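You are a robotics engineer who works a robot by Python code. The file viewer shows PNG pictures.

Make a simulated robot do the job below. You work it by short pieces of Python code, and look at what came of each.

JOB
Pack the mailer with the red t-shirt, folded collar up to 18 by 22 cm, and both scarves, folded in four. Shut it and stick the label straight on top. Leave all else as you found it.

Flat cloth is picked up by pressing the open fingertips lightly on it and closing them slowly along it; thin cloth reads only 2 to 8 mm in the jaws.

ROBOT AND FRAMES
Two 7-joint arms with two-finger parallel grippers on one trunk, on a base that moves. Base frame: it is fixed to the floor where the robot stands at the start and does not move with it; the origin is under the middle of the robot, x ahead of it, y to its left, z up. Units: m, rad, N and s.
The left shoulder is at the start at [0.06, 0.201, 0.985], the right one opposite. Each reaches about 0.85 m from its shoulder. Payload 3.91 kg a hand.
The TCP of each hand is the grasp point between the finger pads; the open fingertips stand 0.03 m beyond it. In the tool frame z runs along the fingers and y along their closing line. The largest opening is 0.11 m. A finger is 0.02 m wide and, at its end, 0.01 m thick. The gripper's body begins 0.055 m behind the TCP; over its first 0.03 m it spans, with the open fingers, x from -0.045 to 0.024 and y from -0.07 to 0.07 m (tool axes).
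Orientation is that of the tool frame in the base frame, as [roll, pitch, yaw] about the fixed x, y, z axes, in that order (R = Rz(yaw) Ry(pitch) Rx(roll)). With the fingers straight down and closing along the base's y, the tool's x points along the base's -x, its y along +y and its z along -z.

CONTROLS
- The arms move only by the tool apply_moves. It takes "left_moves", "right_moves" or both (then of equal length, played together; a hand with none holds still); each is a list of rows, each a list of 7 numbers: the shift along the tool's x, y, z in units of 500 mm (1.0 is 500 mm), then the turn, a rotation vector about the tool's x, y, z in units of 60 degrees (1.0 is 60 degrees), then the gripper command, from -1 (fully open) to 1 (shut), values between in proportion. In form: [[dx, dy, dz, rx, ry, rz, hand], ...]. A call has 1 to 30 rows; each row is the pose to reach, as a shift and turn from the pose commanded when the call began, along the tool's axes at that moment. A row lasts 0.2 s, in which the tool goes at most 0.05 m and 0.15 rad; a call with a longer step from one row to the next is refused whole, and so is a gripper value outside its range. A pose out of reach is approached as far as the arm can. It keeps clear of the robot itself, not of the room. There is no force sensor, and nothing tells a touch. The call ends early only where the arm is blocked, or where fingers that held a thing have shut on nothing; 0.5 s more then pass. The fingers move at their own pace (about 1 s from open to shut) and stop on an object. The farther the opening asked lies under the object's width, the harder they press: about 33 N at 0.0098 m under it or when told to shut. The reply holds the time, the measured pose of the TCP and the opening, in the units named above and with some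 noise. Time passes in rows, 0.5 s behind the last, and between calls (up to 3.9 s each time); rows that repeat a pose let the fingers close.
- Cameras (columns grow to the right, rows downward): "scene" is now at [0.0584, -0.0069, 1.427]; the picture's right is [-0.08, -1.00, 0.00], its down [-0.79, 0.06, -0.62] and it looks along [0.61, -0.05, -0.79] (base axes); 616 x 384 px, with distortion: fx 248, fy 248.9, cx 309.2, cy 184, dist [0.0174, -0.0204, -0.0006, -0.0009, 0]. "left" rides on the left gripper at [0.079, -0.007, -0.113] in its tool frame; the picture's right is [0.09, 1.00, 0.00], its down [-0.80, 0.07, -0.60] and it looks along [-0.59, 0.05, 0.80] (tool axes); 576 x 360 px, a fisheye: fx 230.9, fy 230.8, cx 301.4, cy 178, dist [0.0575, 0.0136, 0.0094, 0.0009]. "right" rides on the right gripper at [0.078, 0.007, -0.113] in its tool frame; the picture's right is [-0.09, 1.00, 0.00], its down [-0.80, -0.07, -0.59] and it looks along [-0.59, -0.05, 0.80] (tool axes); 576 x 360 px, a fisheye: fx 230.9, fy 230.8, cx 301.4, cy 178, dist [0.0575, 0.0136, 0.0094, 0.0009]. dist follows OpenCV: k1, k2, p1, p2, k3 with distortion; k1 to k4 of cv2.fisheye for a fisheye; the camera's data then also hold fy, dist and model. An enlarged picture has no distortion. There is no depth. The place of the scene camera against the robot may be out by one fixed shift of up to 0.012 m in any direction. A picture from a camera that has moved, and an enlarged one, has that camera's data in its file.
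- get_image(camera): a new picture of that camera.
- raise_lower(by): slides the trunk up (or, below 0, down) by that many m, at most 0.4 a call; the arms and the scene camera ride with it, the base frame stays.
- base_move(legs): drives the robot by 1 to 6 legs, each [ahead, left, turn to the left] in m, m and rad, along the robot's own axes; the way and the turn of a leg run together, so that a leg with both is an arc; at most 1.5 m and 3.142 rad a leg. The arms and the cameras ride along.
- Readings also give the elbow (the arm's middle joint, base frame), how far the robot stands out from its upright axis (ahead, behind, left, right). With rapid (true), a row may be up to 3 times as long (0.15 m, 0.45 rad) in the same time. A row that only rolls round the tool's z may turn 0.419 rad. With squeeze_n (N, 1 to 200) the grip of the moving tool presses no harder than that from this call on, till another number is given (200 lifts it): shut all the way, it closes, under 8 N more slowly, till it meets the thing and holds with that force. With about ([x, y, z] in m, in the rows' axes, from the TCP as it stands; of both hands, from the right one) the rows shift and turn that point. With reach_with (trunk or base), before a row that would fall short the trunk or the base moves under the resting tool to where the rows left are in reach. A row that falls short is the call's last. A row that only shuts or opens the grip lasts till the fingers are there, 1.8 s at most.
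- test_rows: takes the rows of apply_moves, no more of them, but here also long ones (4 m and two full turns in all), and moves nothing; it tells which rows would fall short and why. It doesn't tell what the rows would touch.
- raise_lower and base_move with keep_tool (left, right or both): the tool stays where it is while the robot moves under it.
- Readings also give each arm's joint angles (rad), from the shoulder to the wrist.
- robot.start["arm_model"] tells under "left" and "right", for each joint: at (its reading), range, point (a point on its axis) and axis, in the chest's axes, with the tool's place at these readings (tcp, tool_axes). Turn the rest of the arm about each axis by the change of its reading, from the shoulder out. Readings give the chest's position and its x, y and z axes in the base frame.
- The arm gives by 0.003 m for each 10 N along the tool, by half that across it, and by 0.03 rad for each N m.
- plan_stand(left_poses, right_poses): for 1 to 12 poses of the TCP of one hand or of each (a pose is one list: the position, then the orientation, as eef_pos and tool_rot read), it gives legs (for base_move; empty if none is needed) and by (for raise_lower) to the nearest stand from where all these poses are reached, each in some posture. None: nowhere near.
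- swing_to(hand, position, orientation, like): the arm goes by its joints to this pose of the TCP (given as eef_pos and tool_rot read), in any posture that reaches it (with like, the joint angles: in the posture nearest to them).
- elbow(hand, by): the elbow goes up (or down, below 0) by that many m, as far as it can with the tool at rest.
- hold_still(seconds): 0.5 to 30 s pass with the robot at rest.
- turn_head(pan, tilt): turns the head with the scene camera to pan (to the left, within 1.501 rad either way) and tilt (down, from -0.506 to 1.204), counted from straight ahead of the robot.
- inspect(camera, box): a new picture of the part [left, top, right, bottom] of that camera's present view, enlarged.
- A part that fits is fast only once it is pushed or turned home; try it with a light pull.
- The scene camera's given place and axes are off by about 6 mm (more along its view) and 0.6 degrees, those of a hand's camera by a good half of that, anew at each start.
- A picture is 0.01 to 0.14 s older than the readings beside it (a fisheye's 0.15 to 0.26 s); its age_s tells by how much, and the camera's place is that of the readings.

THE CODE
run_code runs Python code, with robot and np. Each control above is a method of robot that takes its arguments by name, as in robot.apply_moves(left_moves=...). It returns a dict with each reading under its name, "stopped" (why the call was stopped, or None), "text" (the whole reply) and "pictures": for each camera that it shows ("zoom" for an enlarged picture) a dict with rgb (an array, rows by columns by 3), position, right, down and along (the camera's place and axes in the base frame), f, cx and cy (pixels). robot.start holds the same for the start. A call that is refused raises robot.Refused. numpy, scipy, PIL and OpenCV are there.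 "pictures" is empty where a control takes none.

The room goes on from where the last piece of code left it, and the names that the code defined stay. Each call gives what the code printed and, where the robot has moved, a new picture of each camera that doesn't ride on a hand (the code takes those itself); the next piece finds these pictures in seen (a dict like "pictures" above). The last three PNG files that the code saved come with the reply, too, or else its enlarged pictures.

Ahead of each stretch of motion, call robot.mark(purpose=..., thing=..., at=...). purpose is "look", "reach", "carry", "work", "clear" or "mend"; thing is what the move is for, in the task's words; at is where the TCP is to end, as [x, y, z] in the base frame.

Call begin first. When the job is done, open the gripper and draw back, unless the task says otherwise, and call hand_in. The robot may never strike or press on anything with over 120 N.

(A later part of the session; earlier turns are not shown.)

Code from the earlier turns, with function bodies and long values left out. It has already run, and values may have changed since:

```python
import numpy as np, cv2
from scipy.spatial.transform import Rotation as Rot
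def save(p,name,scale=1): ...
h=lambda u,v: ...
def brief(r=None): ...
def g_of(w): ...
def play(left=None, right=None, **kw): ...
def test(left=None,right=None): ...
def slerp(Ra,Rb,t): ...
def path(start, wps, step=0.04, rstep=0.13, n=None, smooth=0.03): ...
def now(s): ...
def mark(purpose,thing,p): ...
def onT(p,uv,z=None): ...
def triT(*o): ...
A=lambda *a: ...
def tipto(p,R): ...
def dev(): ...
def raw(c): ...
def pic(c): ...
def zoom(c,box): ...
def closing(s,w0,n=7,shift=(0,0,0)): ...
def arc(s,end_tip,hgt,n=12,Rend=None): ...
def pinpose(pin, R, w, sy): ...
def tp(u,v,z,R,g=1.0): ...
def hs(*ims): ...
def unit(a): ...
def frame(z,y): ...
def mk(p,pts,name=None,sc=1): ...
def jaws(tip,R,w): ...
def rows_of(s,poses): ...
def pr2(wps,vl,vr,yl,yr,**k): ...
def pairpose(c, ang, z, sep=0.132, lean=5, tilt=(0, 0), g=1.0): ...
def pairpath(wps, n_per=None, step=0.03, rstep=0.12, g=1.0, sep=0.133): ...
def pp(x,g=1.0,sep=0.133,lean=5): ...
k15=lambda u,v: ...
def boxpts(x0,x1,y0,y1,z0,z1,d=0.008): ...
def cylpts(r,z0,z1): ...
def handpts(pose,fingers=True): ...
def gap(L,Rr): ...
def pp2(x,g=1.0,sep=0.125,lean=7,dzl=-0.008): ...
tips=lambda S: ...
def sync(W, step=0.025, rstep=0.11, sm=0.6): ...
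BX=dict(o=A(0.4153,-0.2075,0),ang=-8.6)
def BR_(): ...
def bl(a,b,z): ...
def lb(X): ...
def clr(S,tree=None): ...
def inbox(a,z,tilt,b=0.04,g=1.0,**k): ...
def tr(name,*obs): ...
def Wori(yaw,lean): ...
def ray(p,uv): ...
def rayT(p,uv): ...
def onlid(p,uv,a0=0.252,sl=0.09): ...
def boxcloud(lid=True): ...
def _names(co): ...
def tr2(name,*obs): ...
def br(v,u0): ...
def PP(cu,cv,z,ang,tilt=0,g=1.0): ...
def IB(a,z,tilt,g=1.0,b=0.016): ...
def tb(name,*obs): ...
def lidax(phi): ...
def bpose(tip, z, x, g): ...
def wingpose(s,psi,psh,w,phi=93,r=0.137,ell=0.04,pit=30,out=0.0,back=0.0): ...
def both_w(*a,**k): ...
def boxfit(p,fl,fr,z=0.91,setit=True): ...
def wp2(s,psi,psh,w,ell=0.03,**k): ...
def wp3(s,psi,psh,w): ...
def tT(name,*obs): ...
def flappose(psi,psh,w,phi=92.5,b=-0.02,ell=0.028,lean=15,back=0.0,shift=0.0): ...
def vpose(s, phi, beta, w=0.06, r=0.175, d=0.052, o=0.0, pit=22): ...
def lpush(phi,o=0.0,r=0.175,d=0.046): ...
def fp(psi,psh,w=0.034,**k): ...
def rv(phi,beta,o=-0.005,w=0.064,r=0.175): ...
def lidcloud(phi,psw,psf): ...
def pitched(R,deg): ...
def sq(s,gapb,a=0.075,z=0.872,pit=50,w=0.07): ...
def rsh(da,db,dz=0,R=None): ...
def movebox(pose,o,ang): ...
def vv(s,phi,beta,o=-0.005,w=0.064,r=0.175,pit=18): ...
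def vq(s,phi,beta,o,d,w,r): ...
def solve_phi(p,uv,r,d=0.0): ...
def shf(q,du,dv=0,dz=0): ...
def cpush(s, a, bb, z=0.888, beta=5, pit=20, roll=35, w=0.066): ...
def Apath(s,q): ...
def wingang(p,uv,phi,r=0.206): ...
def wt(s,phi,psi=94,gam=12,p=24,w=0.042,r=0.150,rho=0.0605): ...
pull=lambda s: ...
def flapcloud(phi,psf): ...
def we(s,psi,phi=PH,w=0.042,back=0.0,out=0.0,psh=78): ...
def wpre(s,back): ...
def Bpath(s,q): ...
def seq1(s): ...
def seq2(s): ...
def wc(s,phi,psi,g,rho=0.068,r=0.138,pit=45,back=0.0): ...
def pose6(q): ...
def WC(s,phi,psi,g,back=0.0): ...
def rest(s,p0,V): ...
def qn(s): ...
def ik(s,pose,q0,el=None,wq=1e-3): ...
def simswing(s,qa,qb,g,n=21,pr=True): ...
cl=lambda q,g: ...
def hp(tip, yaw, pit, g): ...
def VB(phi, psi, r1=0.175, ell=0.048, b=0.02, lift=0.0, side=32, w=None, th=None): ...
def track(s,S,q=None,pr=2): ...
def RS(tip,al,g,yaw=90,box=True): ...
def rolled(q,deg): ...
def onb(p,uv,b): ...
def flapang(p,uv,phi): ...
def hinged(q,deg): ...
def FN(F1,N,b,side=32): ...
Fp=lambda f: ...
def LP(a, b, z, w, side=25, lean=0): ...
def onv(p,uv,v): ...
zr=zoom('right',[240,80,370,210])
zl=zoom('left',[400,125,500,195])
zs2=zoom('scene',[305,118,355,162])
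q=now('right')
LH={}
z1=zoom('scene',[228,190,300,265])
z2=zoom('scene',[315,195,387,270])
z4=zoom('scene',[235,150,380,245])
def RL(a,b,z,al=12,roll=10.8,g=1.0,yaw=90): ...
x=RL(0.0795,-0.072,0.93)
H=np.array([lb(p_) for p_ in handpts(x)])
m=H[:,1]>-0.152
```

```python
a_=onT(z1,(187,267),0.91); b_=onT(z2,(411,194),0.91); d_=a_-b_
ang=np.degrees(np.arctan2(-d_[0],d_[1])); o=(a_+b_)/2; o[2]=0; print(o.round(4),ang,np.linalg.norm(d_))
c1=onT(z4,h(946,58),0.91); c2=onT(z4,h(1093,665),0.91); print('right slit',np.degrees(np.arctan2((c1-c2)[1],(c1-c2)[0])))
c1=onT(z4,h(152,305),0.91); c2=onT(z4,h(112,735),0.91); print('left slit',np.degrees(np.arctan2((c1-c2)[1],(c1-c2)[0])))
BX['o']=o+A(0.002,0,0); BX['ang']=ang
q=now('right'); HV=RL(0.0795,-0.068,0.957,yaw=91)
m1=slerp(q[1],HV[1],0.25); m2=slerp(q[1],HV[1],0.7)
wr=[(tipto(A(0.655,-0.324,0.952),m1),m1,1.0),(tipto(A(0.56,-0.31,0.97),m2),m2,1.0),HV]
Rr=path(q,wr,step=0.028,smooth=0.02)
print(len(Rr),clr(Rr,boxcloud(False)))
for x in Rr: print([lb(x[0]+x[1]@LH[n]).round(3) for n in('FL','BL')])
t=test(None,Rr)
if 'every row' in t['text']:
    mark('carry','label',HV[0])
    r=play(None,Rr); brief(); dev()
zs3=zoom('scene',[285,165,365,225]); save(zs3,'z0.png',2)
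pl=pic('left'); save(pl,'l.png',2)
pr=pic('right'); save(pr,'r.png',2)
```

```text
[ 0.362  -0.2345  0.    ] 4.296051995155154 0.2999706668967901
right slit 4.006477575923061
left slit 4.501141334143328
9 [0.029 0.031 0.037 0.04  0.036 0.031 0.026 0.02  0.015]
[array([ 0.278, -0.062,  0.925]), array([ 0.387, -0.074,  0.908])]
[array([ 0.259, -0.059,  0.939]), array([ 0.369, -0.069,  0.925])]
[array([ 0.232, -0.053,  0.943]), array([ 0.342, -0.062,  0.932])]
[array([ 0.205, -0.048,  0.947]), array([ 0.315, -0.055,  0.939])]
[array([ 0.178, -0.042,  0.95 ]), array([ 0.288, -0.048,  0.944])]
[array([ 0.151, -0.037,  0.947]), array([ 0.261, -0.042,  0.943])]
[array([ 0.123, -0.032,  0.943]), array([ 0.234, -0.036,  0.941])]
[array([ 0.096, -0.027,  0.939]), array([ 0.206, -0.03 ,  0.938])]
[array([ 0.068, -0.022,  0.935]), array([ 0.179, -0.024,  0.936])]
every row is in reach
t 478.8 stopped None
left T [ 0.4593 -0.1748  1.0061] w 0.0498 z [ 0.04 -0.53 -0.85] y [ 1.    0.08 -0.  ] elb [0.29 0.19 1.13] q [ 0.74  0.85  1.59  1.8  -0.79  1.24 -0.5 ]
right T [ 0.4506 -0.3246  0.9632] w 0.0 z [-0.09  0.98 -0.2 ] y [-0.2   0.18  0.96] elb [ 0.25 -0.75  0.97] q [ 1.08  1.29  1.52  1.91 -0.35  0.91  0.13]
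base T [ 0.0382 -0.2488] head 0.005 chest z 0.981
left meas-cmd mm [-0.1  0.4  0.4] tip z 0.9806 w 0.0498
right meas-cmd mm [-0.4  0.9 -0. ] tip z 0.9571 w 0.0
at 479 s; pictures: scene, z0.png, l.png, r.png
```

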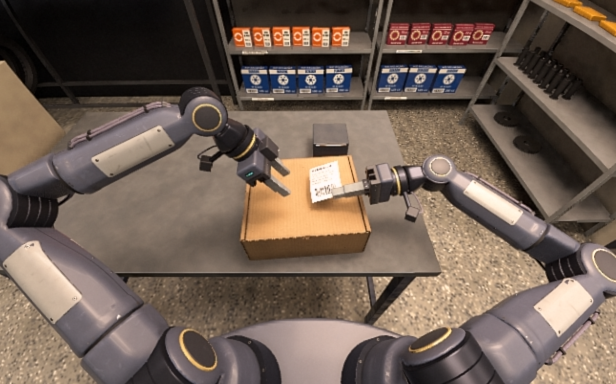

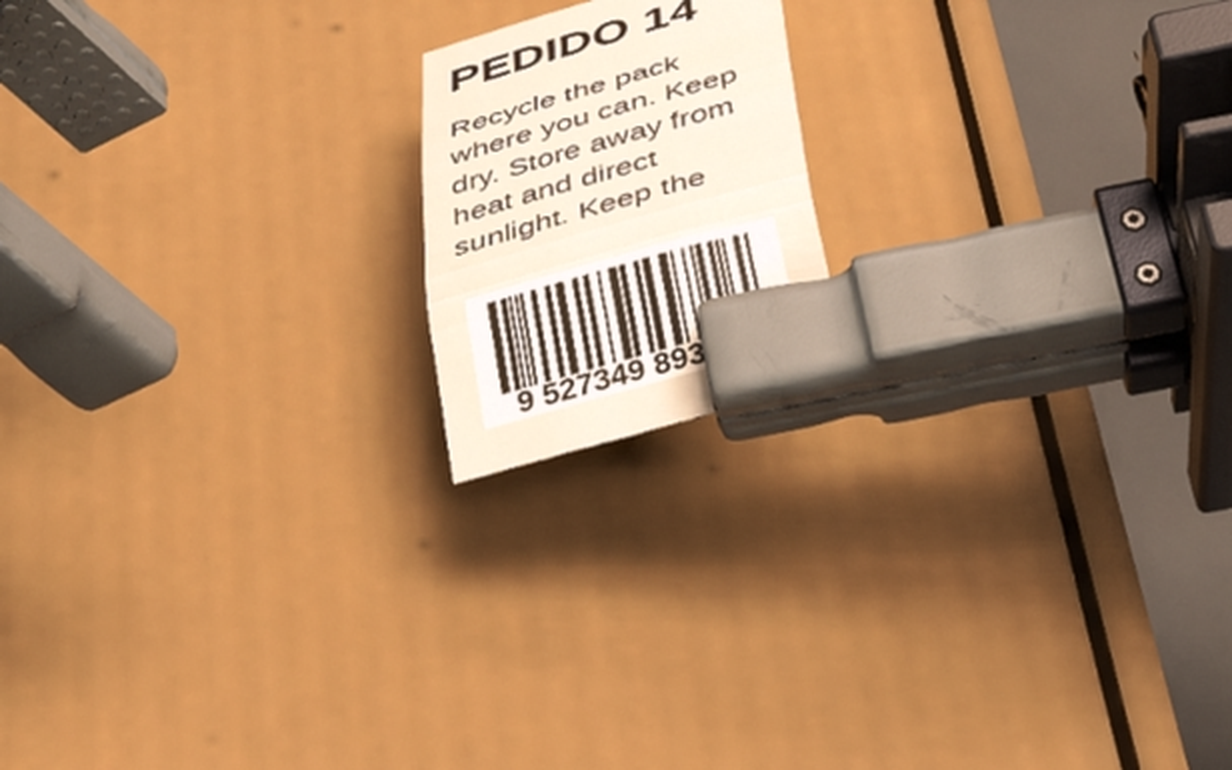

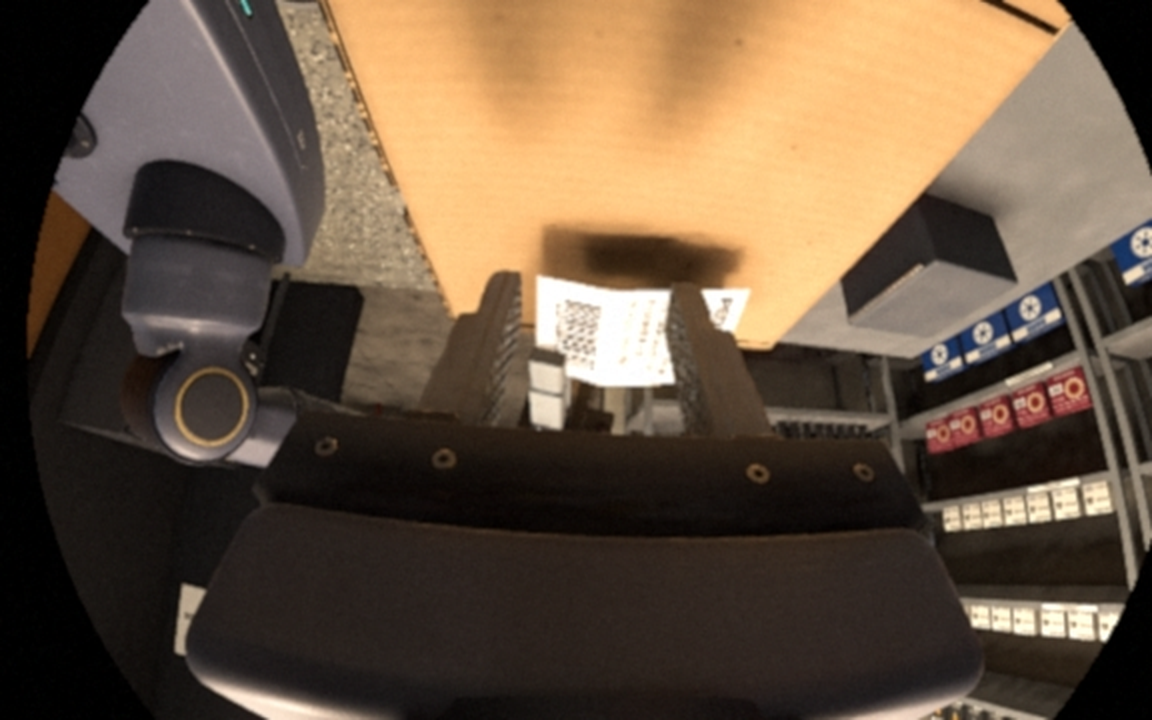

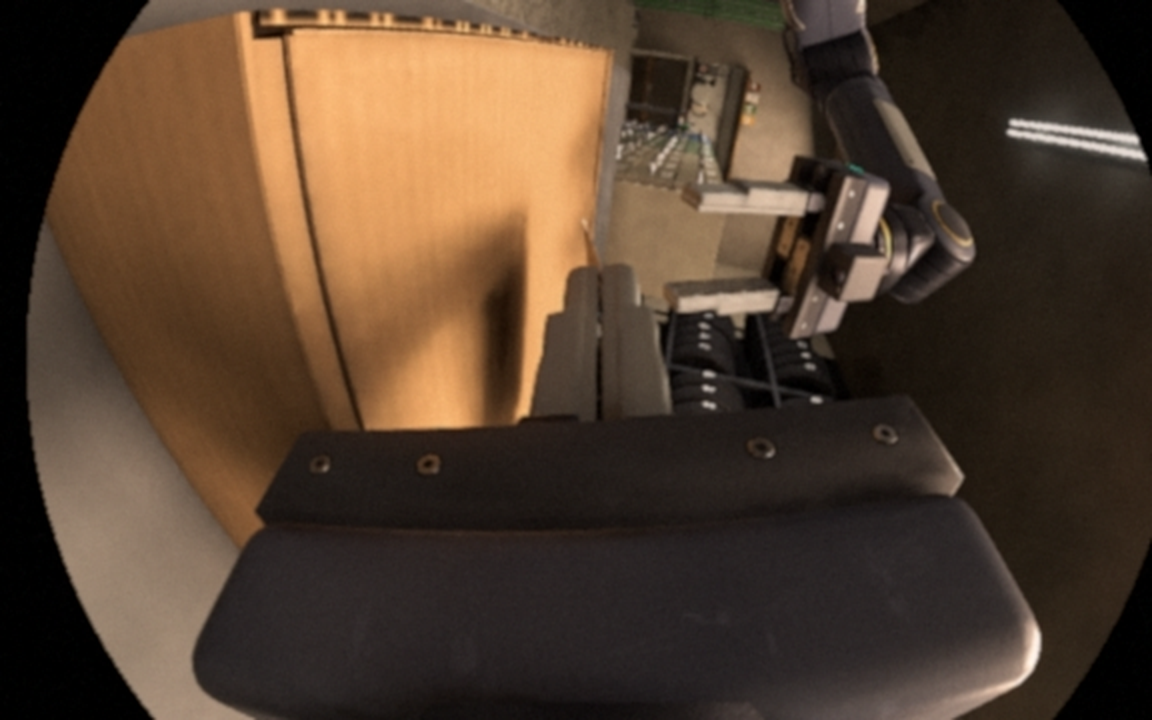

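```python
zl=zoom('left',[255,125,390,200]); save(zl,'z1.png',2)
zs4=zoom('scene',[290,155,362,212]); save(zs4,'z0.png',2)
```

```text
at 479 s; pictures: z1.png, z0.png
```

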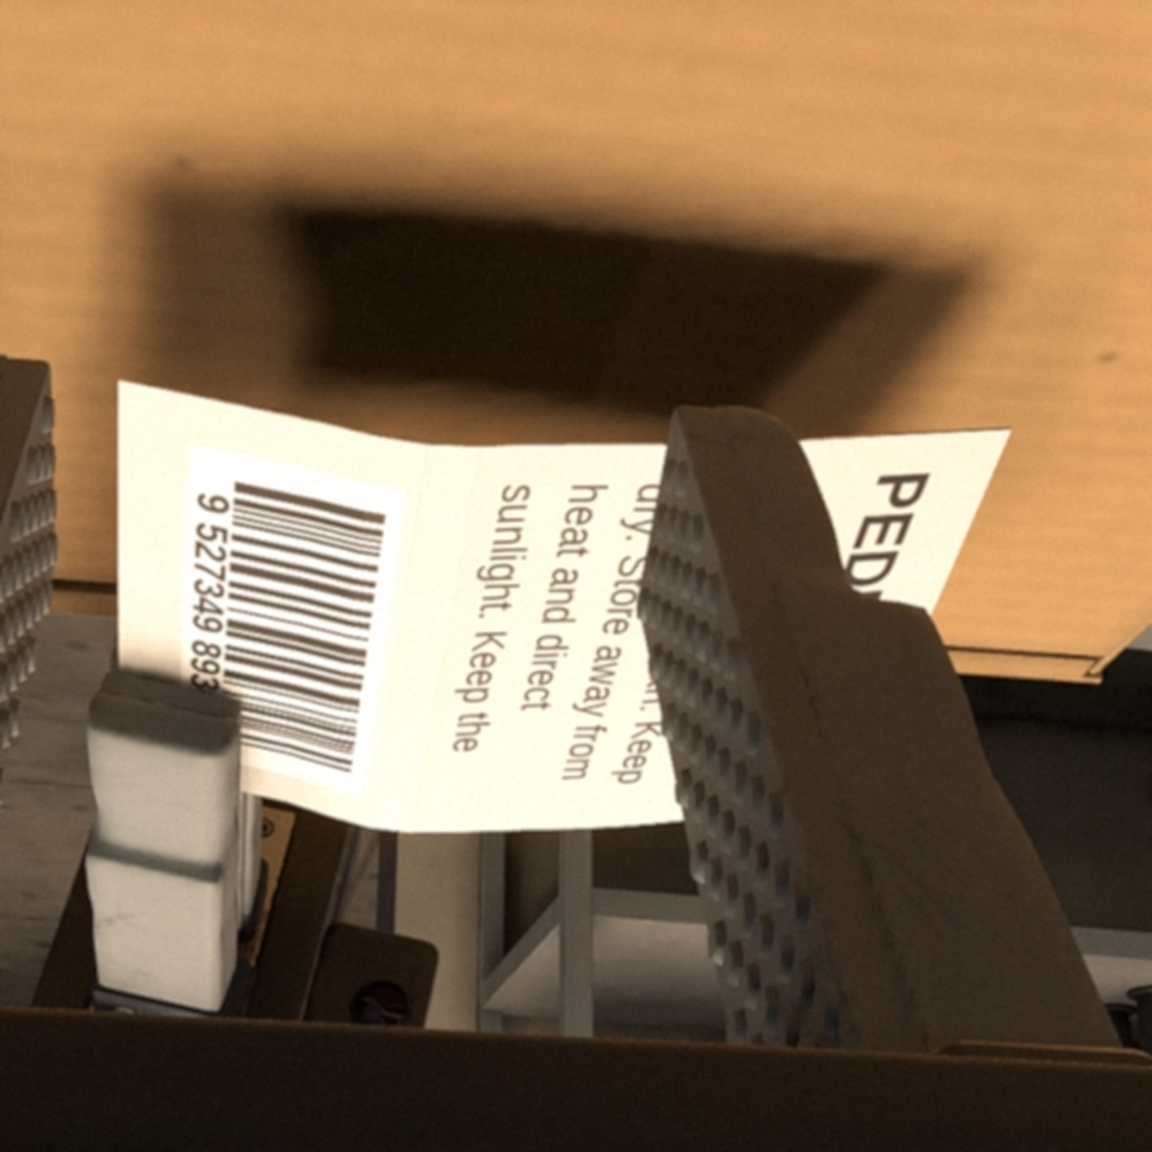

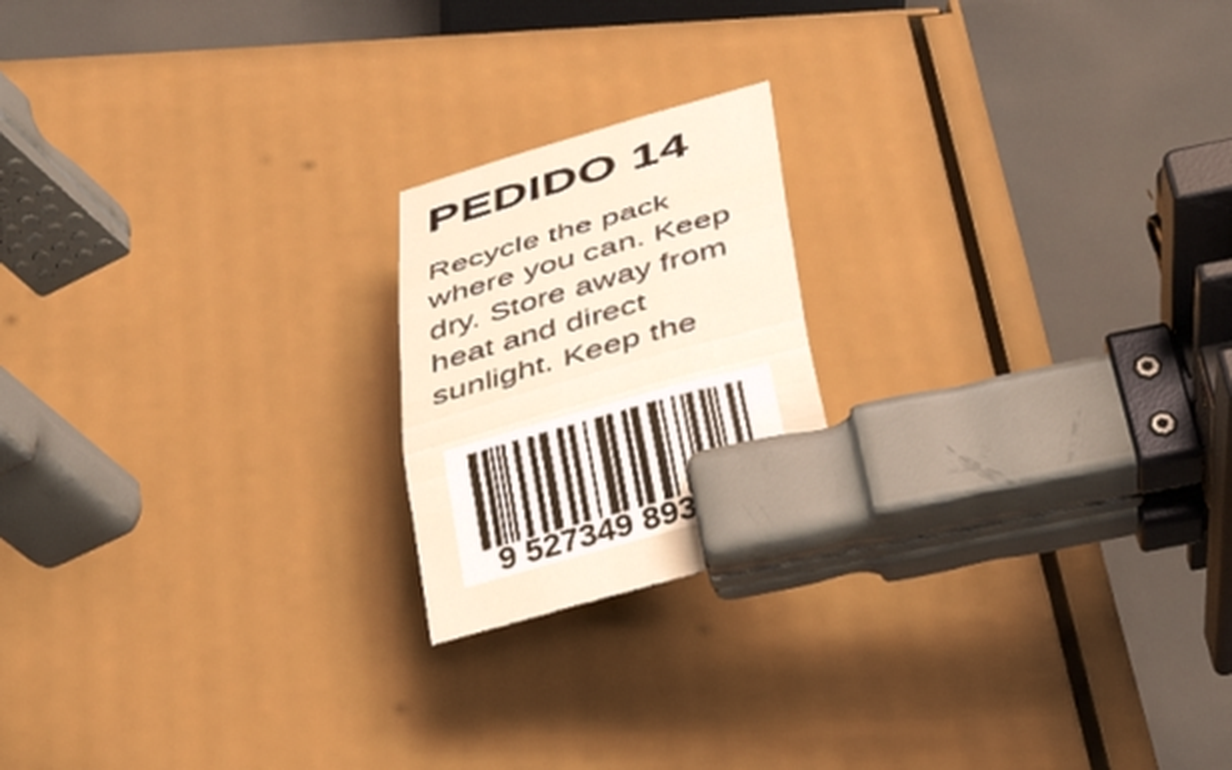

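```python
q=now('right'); LB={}
for n,a,b in(('FL',(432,646),(118,380)),('BL',(400,192),(1012,429)),('midL',(405,452),(425,443)),('spot1',(403,707),(183,163)),('spot2',(308,165),(1107,357)),('barTL',(468,454),(384,514)),('barTR',(741,381),(351,772)),('corner',(958,0),(1103,683))):
    X,e=triT((zs4,h(*a)),(zl,h(*b))); LB[n]=lb(X); print(n,LB[n].round(4),e)
d=LB['BL']-LB['FL']; print('edge yaw',np.degrees(np.arctan2(d[1],d[0])),np.linalg.norm(d))
d=LB['barTL']-LB['barTR']; print('cross yaw',np.degrees(np.arctan2(-d[0],d[1])),'tilt',np.degrees(np.arcsin(d[2]/np.linalg.norm(d))))
```

```text
FL [ 0.0722 -0.0197  0.9376] [0.0011, 0.0011]
BL [ 0.1832 -0.0222  0.9347] [0.0002, 0.0002]
midL [ 0.1096 -0.0175  0.945 ] [0.0003, 0.0003]
spot1 [ 0.0782 -0.0149  0.9096] [0.0006, 0.0006]
spot2 [ 0.1883 -0.0042  0.9364] [0.0016, 0.0016]
barTL [ 0.1055 -0.0287  0.9487] [0.0005, 0.0005]
barTR [ 0.1051 -0.0771  0.965 ] [0.0003, 0.0003]
corner [ 0.2534 -0.1501  0.9106] [0.0001, 0.0001]
edge yaw -1.2799689757629407 0.11105298153507985
cross yaw -0.4754612573057549 tilt -18.572962817351254
at 479 s; pictures: none, as the robot has not moved
```

```python
q=now('right'); LT={n:(bl(*LB[n])-q[0])@q[1] for n in('FL','BL','midL')}
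DN=RL(0.0785,-0.068,0.9295,al=11,roll=12,yaw=91.8)
for n in LT: print(n,lb(DN[0]+DN[1]@LT[n]).round(4))
print(clr([DN],boxcloud(False)))
H=np.array([lb(p_) for p_ in handpts(DN)]); m=H[:,1]>-0.152; print('lowest over box',H[m][:,2].min())
Rr=[shf(DN,0,0,0.016),shf(DN,0,0,0.007),shf(DN,0,0,0.002),DN,shf(DN,0,0,-0.001)]
DN=Rr[-1]
PIN=LP(0.1265,-0.0265,0.9085,0.066,32)
L=path(now('left'),[LP(0.12,-0.005,0.945,0.062,32),shf(PIN,0,0,0.014)],n=5,smooth=0.01)+[shf(PIN,0,0,0.006),shf(PIN,0,0,0.002),PIN]
Rr+=[DN]*(len(L)-len(Rr)); print(len(L),len(Rr),gap(L,Rr))
t=test(L,Rr)
if 'every row' in t['text']:
    mark('work','label',DN[0])
    r=play(L,Rr); brief(); dev()
zs4=zoom('scene',[285,158,365,218]); save(zs4,'z0.png',2)
zl=zoom('left',[215,115,390,225]); save(zl,'z1.png',2)
zr=zoom('right',[220,60,370,210]); save(zr,'z2.png')
```

```text
FL [ 0.0707 -0.0195  0.9108]
BL [ 0.1818 -0.02    0.9101]
midL [ 0.1079 -0.0168  0.919 ]
[0.008]
lowest over box 0.9168664868209102
8 8 [0.081 0.066 0.05  0.035 0.023 0.024 0.025 0.026]
every row is in reach
t 480.9 stopped None
left T [ 0.4911 -0.2442  0.9413] w 0.0664 z [ 0.04 -0.53 -0.85] y [ 1.    0.08 -0.  ] elb [0.35 0.15 1.11] q [ 0.5   1.01  1.35  1.76 -0.97  1.08 -0.41]
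right T [ 0.4495 -0.3243  0.933 ] w 0.0 z [-0.1   0.98 -0.19] y [-0.22  0.16  0.96] elb [ 0.25 -0.75  0.95] q [ 1.09  1.36  1.46  1.9  -0.39  0.92  0.05]
base T [ 0.0382 -0.2487] head 0.005 chest z 0.9832
left meas-cmd mm [-0.4 -0.1  2.1] tip z 0.9159 w 0.0664
right meas-cmd mm [-0.9  1.4 -1.2] tip z 0.9273 w 0.0
at 481 s; pictures: scene, z0.png, z1.png, z2.png
```

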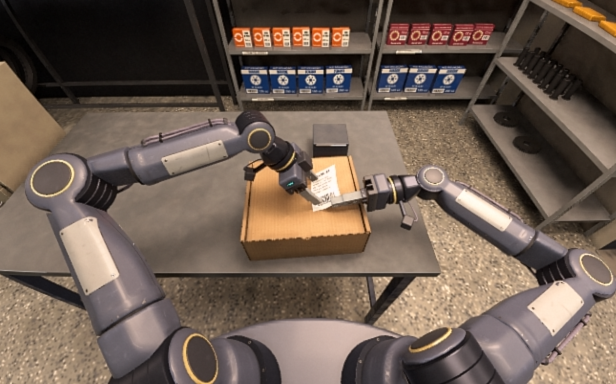

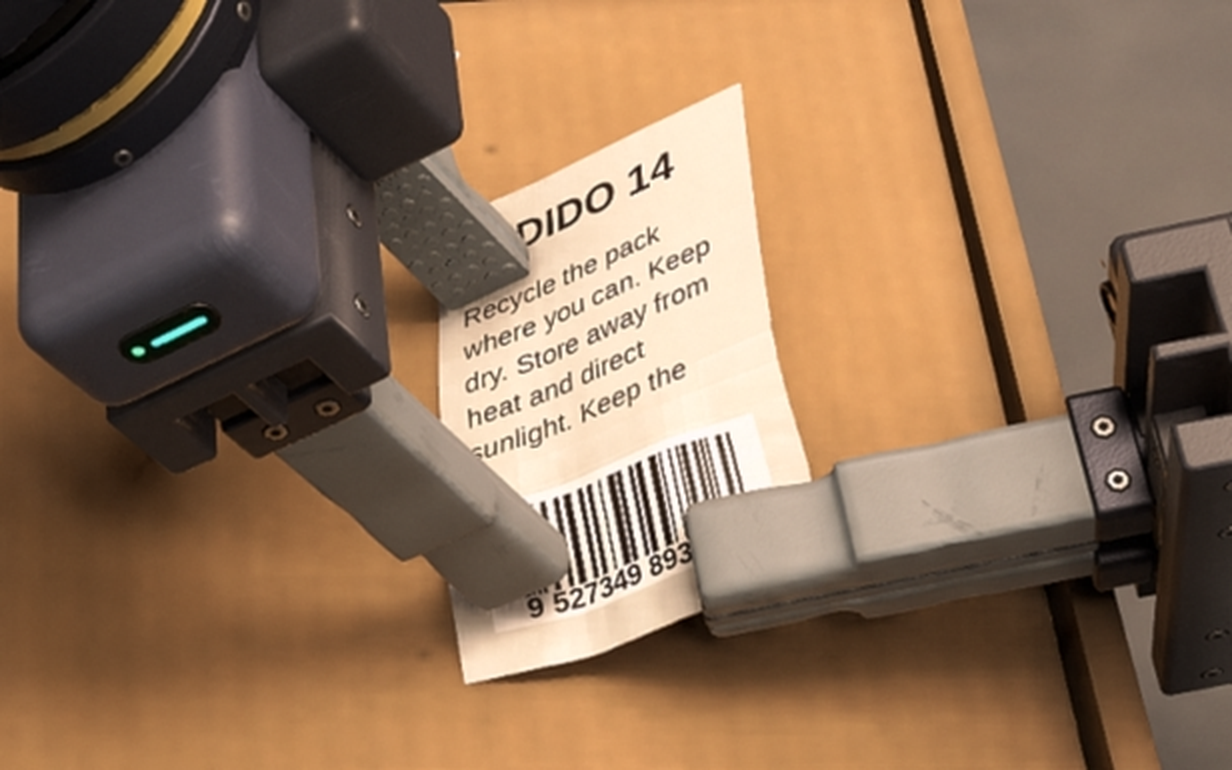

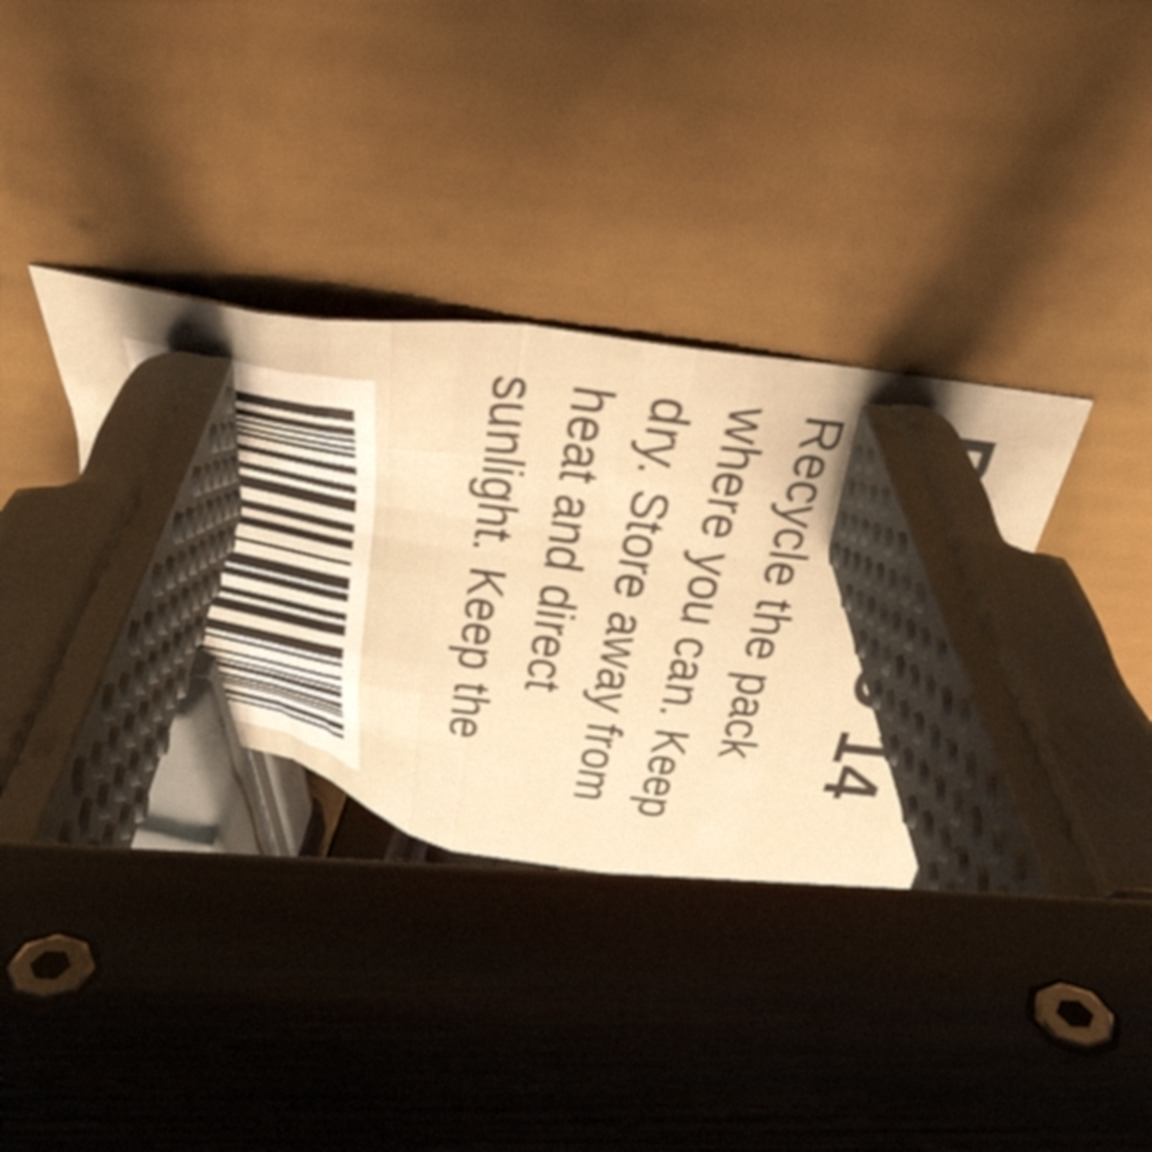

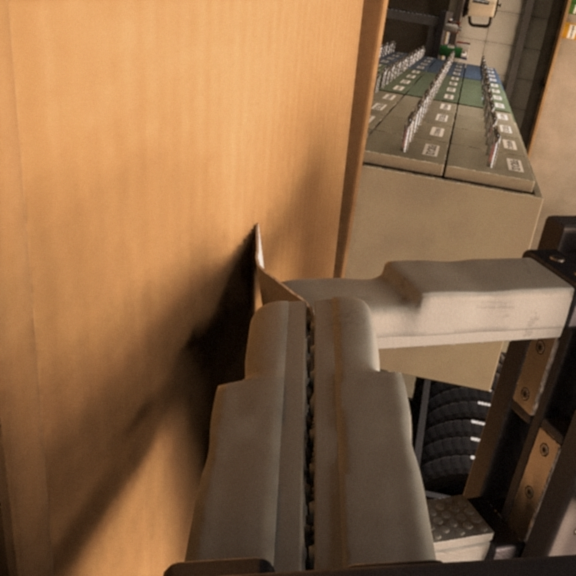

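```python
a_=lb(onT(zl,h(30,265),0.9105)); b_=lb(onT(zl,h(1093,400),0.9105)); d=b_-a_; print(a_.round(4),b_.round(4),np.degrees(np.arctan2(d[1],d[0])),np.linalg.norm(d))
yw=np.degrees(np.arctan2(d[1],d[0]))
if abs(yw)<3:
    q=now('right'); gR=g_of(0.014); zf=q[1][:,2]
    u1=shf(q,0,0,0.0045); o1=cl(u1,gR); hz=unit(A(zf[0],zf[1],0))
    back=lambda d,dz,g:(o1[0]-hz*d+A(0,0,dz),o1[1],g)
    Rr=[u1,o1,o1,back(0.01,0.0005,gR),back(0.024,0.001,gR),back(0.042,0.002,gR),back(0.07,0.008,gR),back(0.10,0.02,gR)]
    print(clr(Rr,boxcloud(False)),[round(min(lb(p_)[2] for p_ in handpts(x) if lb(p_)[1]>-0.152) if any(lb(p_)[1]>-0.152 for p_ in handpts(x)) else 9,4) for x in Rr])
    t=test(None,Rr)
    if 'every row' in t['text']:
        mark('clear','label',Rr[-1][0])
        r=play(None,Rr); brief(); dev()
zs4=zoom('scene',[285,158,365,218]); save(zs4,'z0.png',2)
zl=zoom('left',[215,115,390,225]); save(zl,'z1.png',2)
zr=zoom('right',[190,60,370,240]); save(zr,'z2.png')
```

```text
[ 0.0752 -0.0146  0.9105] [ 0.1841 -0.0241  0.9105] -4.990207196119129 0.10936129642115529
at 481 s; pictures: z0.png, z1.png, z2.png
```

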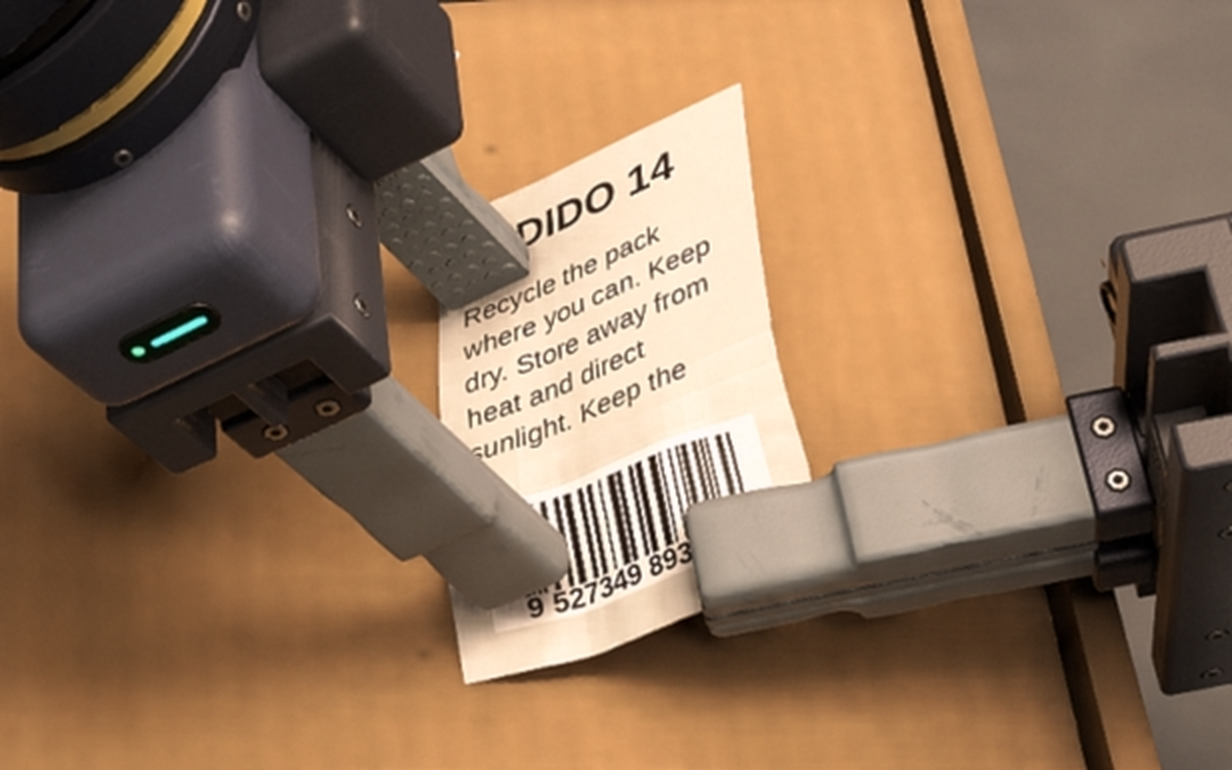

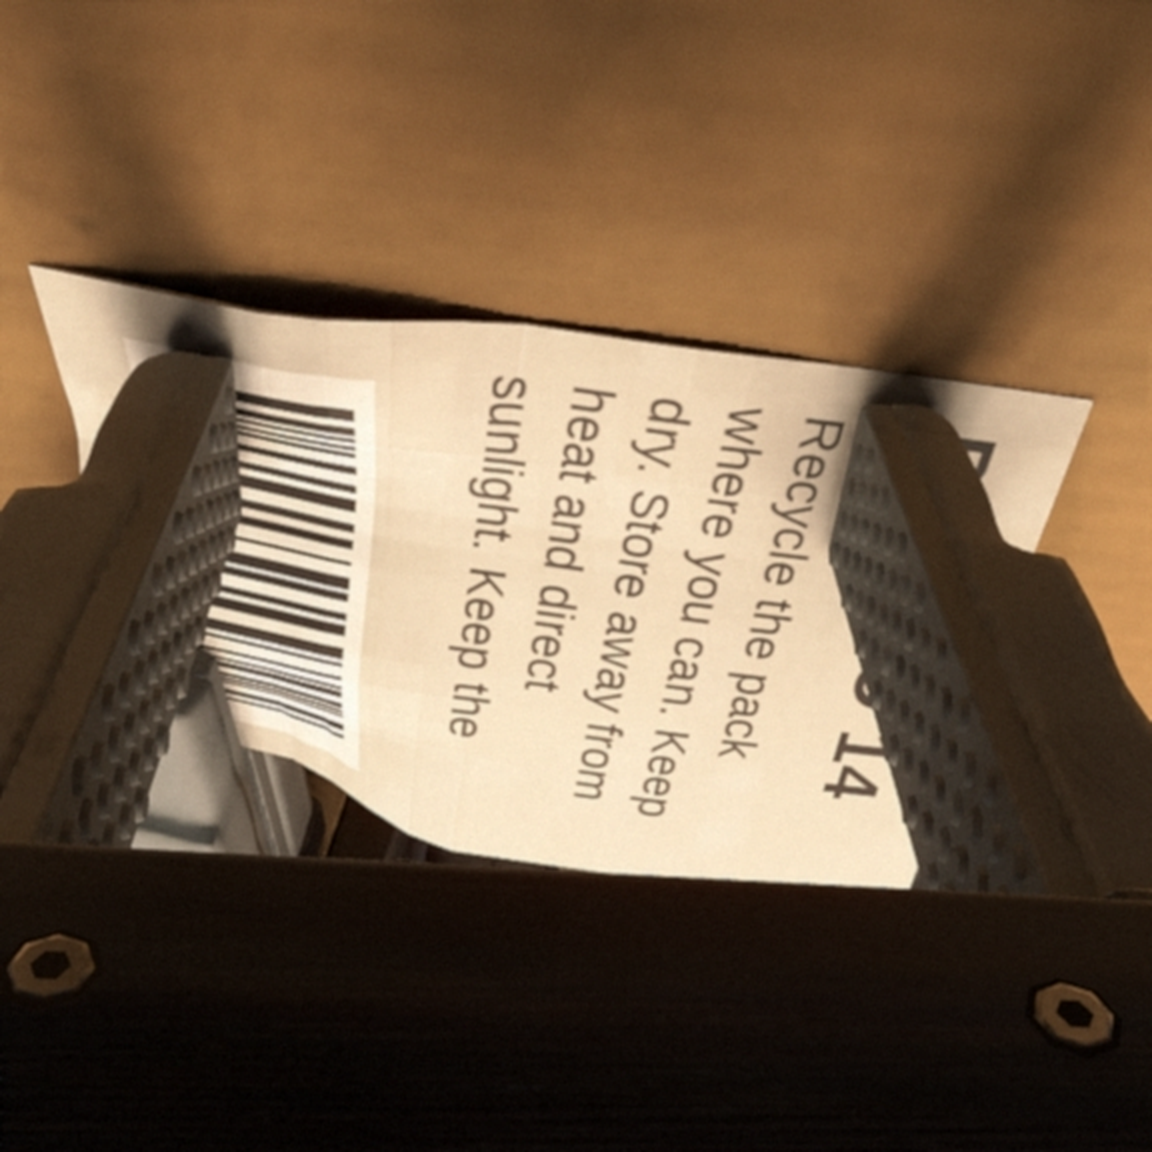

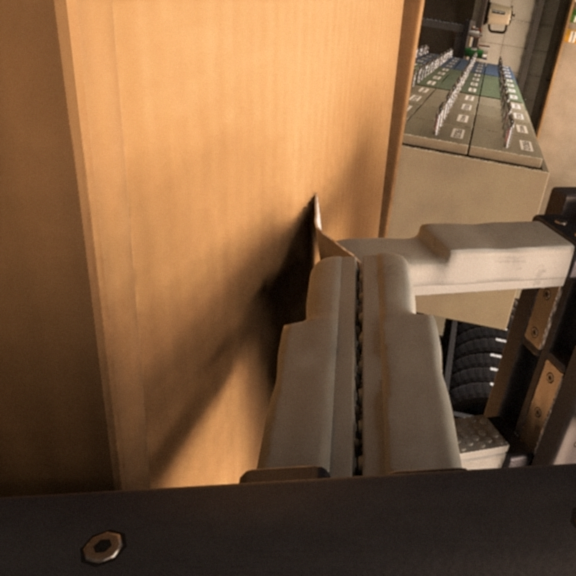

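```python
for n,a,b in(('FL',(466,683),(30,265)),('spot1',(424,654),(78,221)),('barTR',(728,433),(343,737)),('R of Recycle',(465,322),(812,421)),('4',(668,153),(875,797))):
    X,e=triT((zs4,h(*a)),(zl,h(*b))); print(n,lb(X).round(4),e)
print('FL right cam',lb(triT((zs4,h(466,683)),(zr,(316,194)))[0]).round(4),lb(triT((zl,h(30,265)),(zr,(316,194)))[0]).round(4))
for z_ in(0.906,0.908,0.91):
    print(z_,'scene',[lb(onT(zs4,h(*uv),z_)).round(4) for uv in((466,683),(440,400),(440,320))],'left',[lb(onT(zl,h(*uv),z_)).round(4) for uv in((30,265),(860,368),(1093,400))])
for uv in((920,20),(1100,760)): print('slit',lb(onT(zs4,h(*uv),0.91)).round(4))
```

```text
FL [ 0.0713 -0.0224  0.9043] [0.001, 0.001]
spot1 [ 0.0783 -0.0146  0.9044] [0.0006, 0.0006]
barTR [ 0.1031 -0.0754  0.9369] [0.0006, 0.0006]
R of Recycle [ 0.1547 -0.0288  0.9127] [0.0002, 0.0002]
4 [ 0.1724 -0.0721  0.9418] [0.0002, 0.0002]
FL right cam [ 0.0697 -0.0217  0.9042] [ 0.0702 -0.0234  0.9041]
0.906 scene [array([ 0.0692, -0.0217,  0.906 ]), array([ 0.1393, -0.0223,  0.906 ]), array([ 0.1609, -0.024 ,  0.906 ])] left [array([ 0.0726, -0.0211,  0.906 ]), array([ 0.1602, -0.0283,  0.906 ]), array([ 0.1876, -0.0312,  0.906 ])]
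0.908 scene [array([ 0.0679, -0.0216,  0.908 ]), array([ 0.1377, -0.0222,  0.908 ]), array([ 0.1592, -0.0239,  0.908 ])] left [array([ 0.0738, -0.0182,  0.908 ]), array([ 0.1593, -0.0252,  0.908 ]), array([ 0.186, -0.028,  0.908])]
0.91 scene [array([ 0.0666, -0.0215,  0.91  ]), array([ 0.1362, -0.022 ,  0.91  ]), array([ 0.1576, -0.0238,  0.91  ])] left [array([ 0.0749, -0.0153,  0.91  ]), array([ 0.1584, -0.0222,  0.91  ]), array([ 0.1845, -0.0249,  0.91  ])]
slit [ 0.2377 -0.1399  0.91  ]
slit [ 0.04   -0.1391  0.91  ]
at 481 s; pictures: none, as the robot has not moved
```

```python
q=now('right'); gR=g_of(0.014); zf=q[1][:,2]
u1=shf(q,0,0,0.002); o1=cl(u1,gR); hz=unit(A(zf[0],zf[1],0))
back=lambda d,dz,g:(o1[0]-hz*d+A(0,0,dz),o1[1],g)
Rr=[o1,o1,back(0.004,0.001,gR),back(0.013,0.0025,gR),back(0.026,0.003,gR),back(0.044,0.004,gR),back(0.07,0.009,gR),back(0.10,0.02,gR)]
print(clr(Rr,boxcloud(False)),[round(min([lb(p_)[2] for p_ in handpts(x) if lb(p_)[1]>-0.152]+[9]),4) for x in Rr])
t=test(None,Rr)
if 'every row' in t['text']:
    mark('clear','label',Rr[-1][0])
    r=play(None,Rr); brief(); dev()
zs4=zoom('scene',[285,158,365,218]); save(zs4,'z0.png',2)
zl=zoom('left',[215,115,390,225]); save(zl,'z1.png',2)
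zr=zoom('right',[190,60,370,240]); save(zr,'z2.png')
```

```text
[0.008 0.008 0.01  0.009 0.007 0.006 0.011 0.032] [np.float64(0.9111), np.float64(0.9111), np.float64(0.9121), np.float64(0.9136), np.float64(0.9141), np.float64(0.9151), np.float64(0.9211), 9]
every row is in reach
t 483.4 stopped None
left T [ 0.4911 -0.2442  0.9394] w 0.0664 z [ 0.04 -0.52 -0.85] y [1.   0.08 0.  ] elb [0.35 0.15 1.11] q [ 0.5   1.01  1.34  1.76 -0.98  1.08 -0.41]
right T [ 0.4605 -0.425   0.9564] w 0.014 z [-0.1   0.98 -0.19] y [-0.23  0.16  0.96] elb [ 0.2  -0.77  0.96] q [ 1.24  1.31  1.57  1.74 -0.31  1.23 -0.01]
base T [ 0.0382 -0.2488] head 0.005 chest z 0.9847
left meas-cmd mm [-0.4 -0.1  0.2] tip z 0.9139 w 0.0664
right meas-cmd mm [-0.6  0.1  0.2] tip z 0.9507 w 0.014
at 483 s; pictures: scene, z0.png, z1.png, z2.png
```

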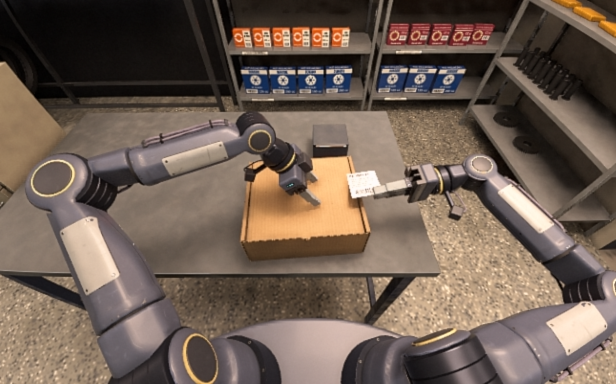

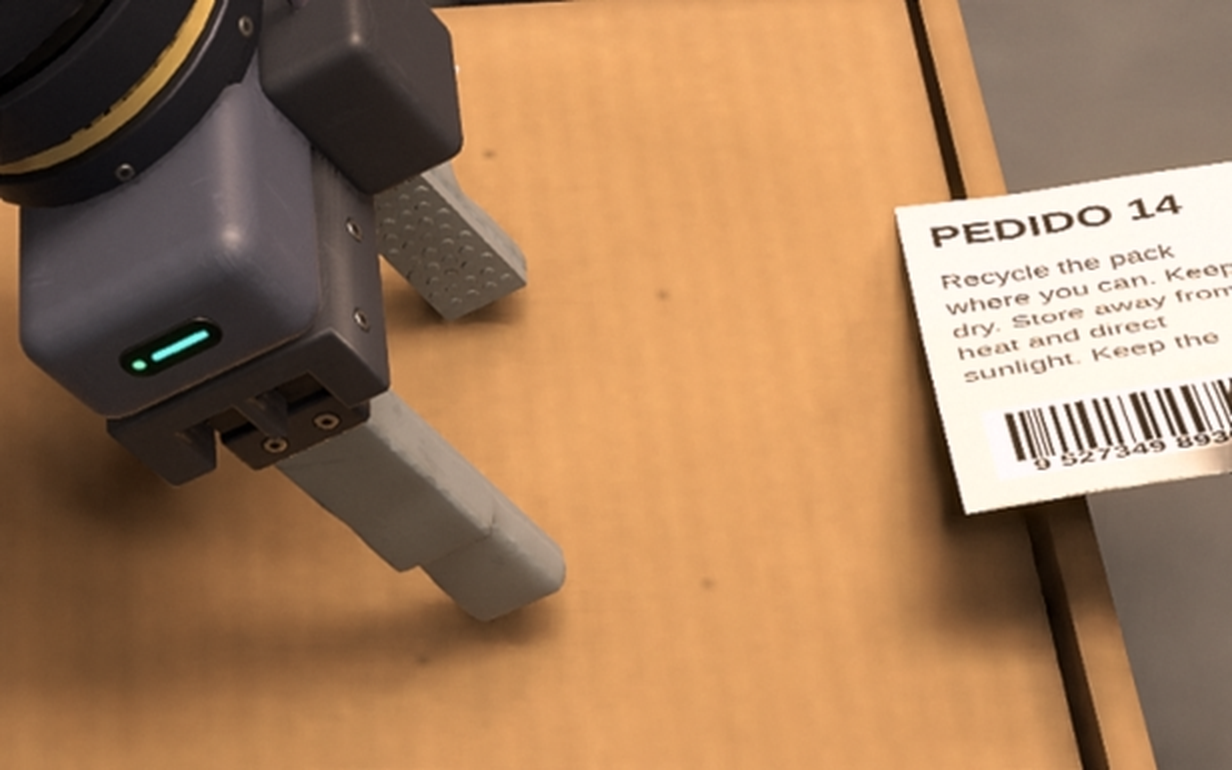

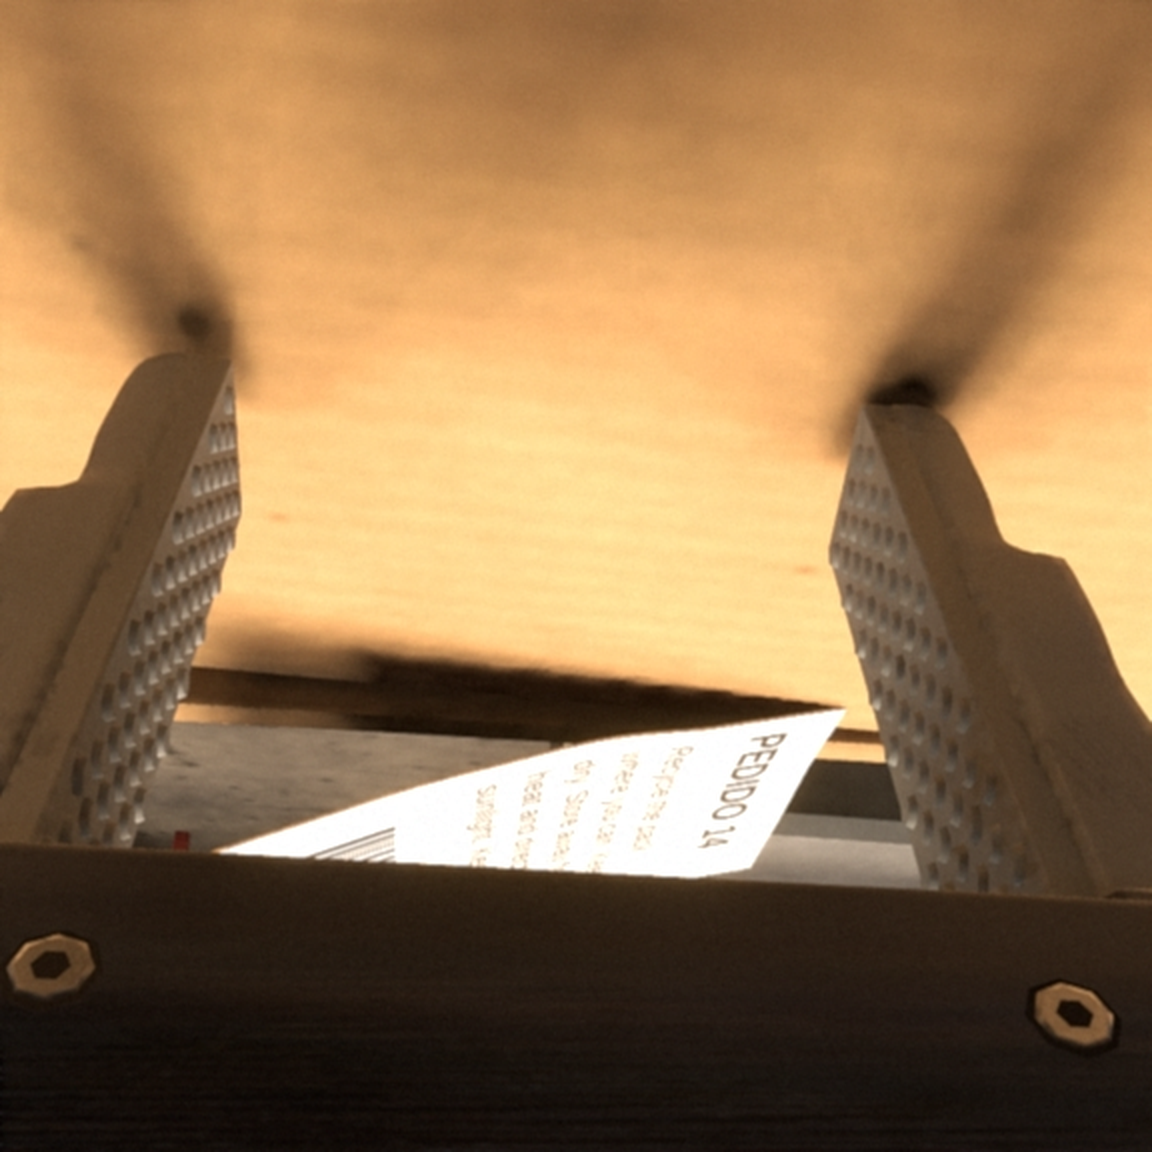

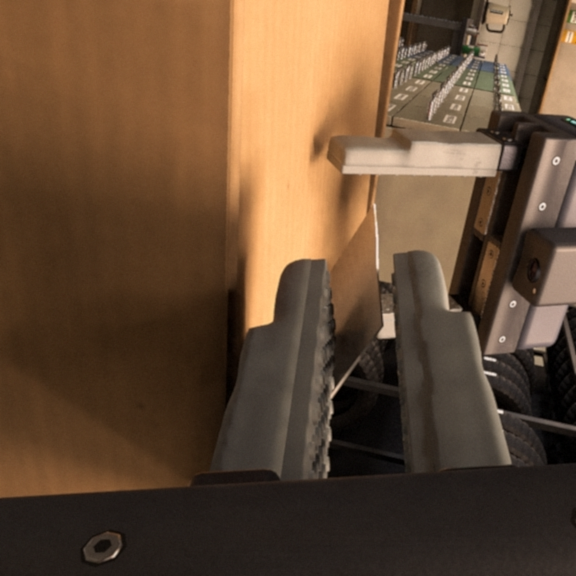

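```python
zs5=zoom('scene',[338,162,405,212]); save(zs5,'z0.png',2)
zr5=zoom('right',[255,100,345,215]); save(zr5,'z2.png',2)
pl=pic('left'); save(pl,'l.png',2)
```

```text
at 483 s; pictures: z0.png, z2.png, l.png
```

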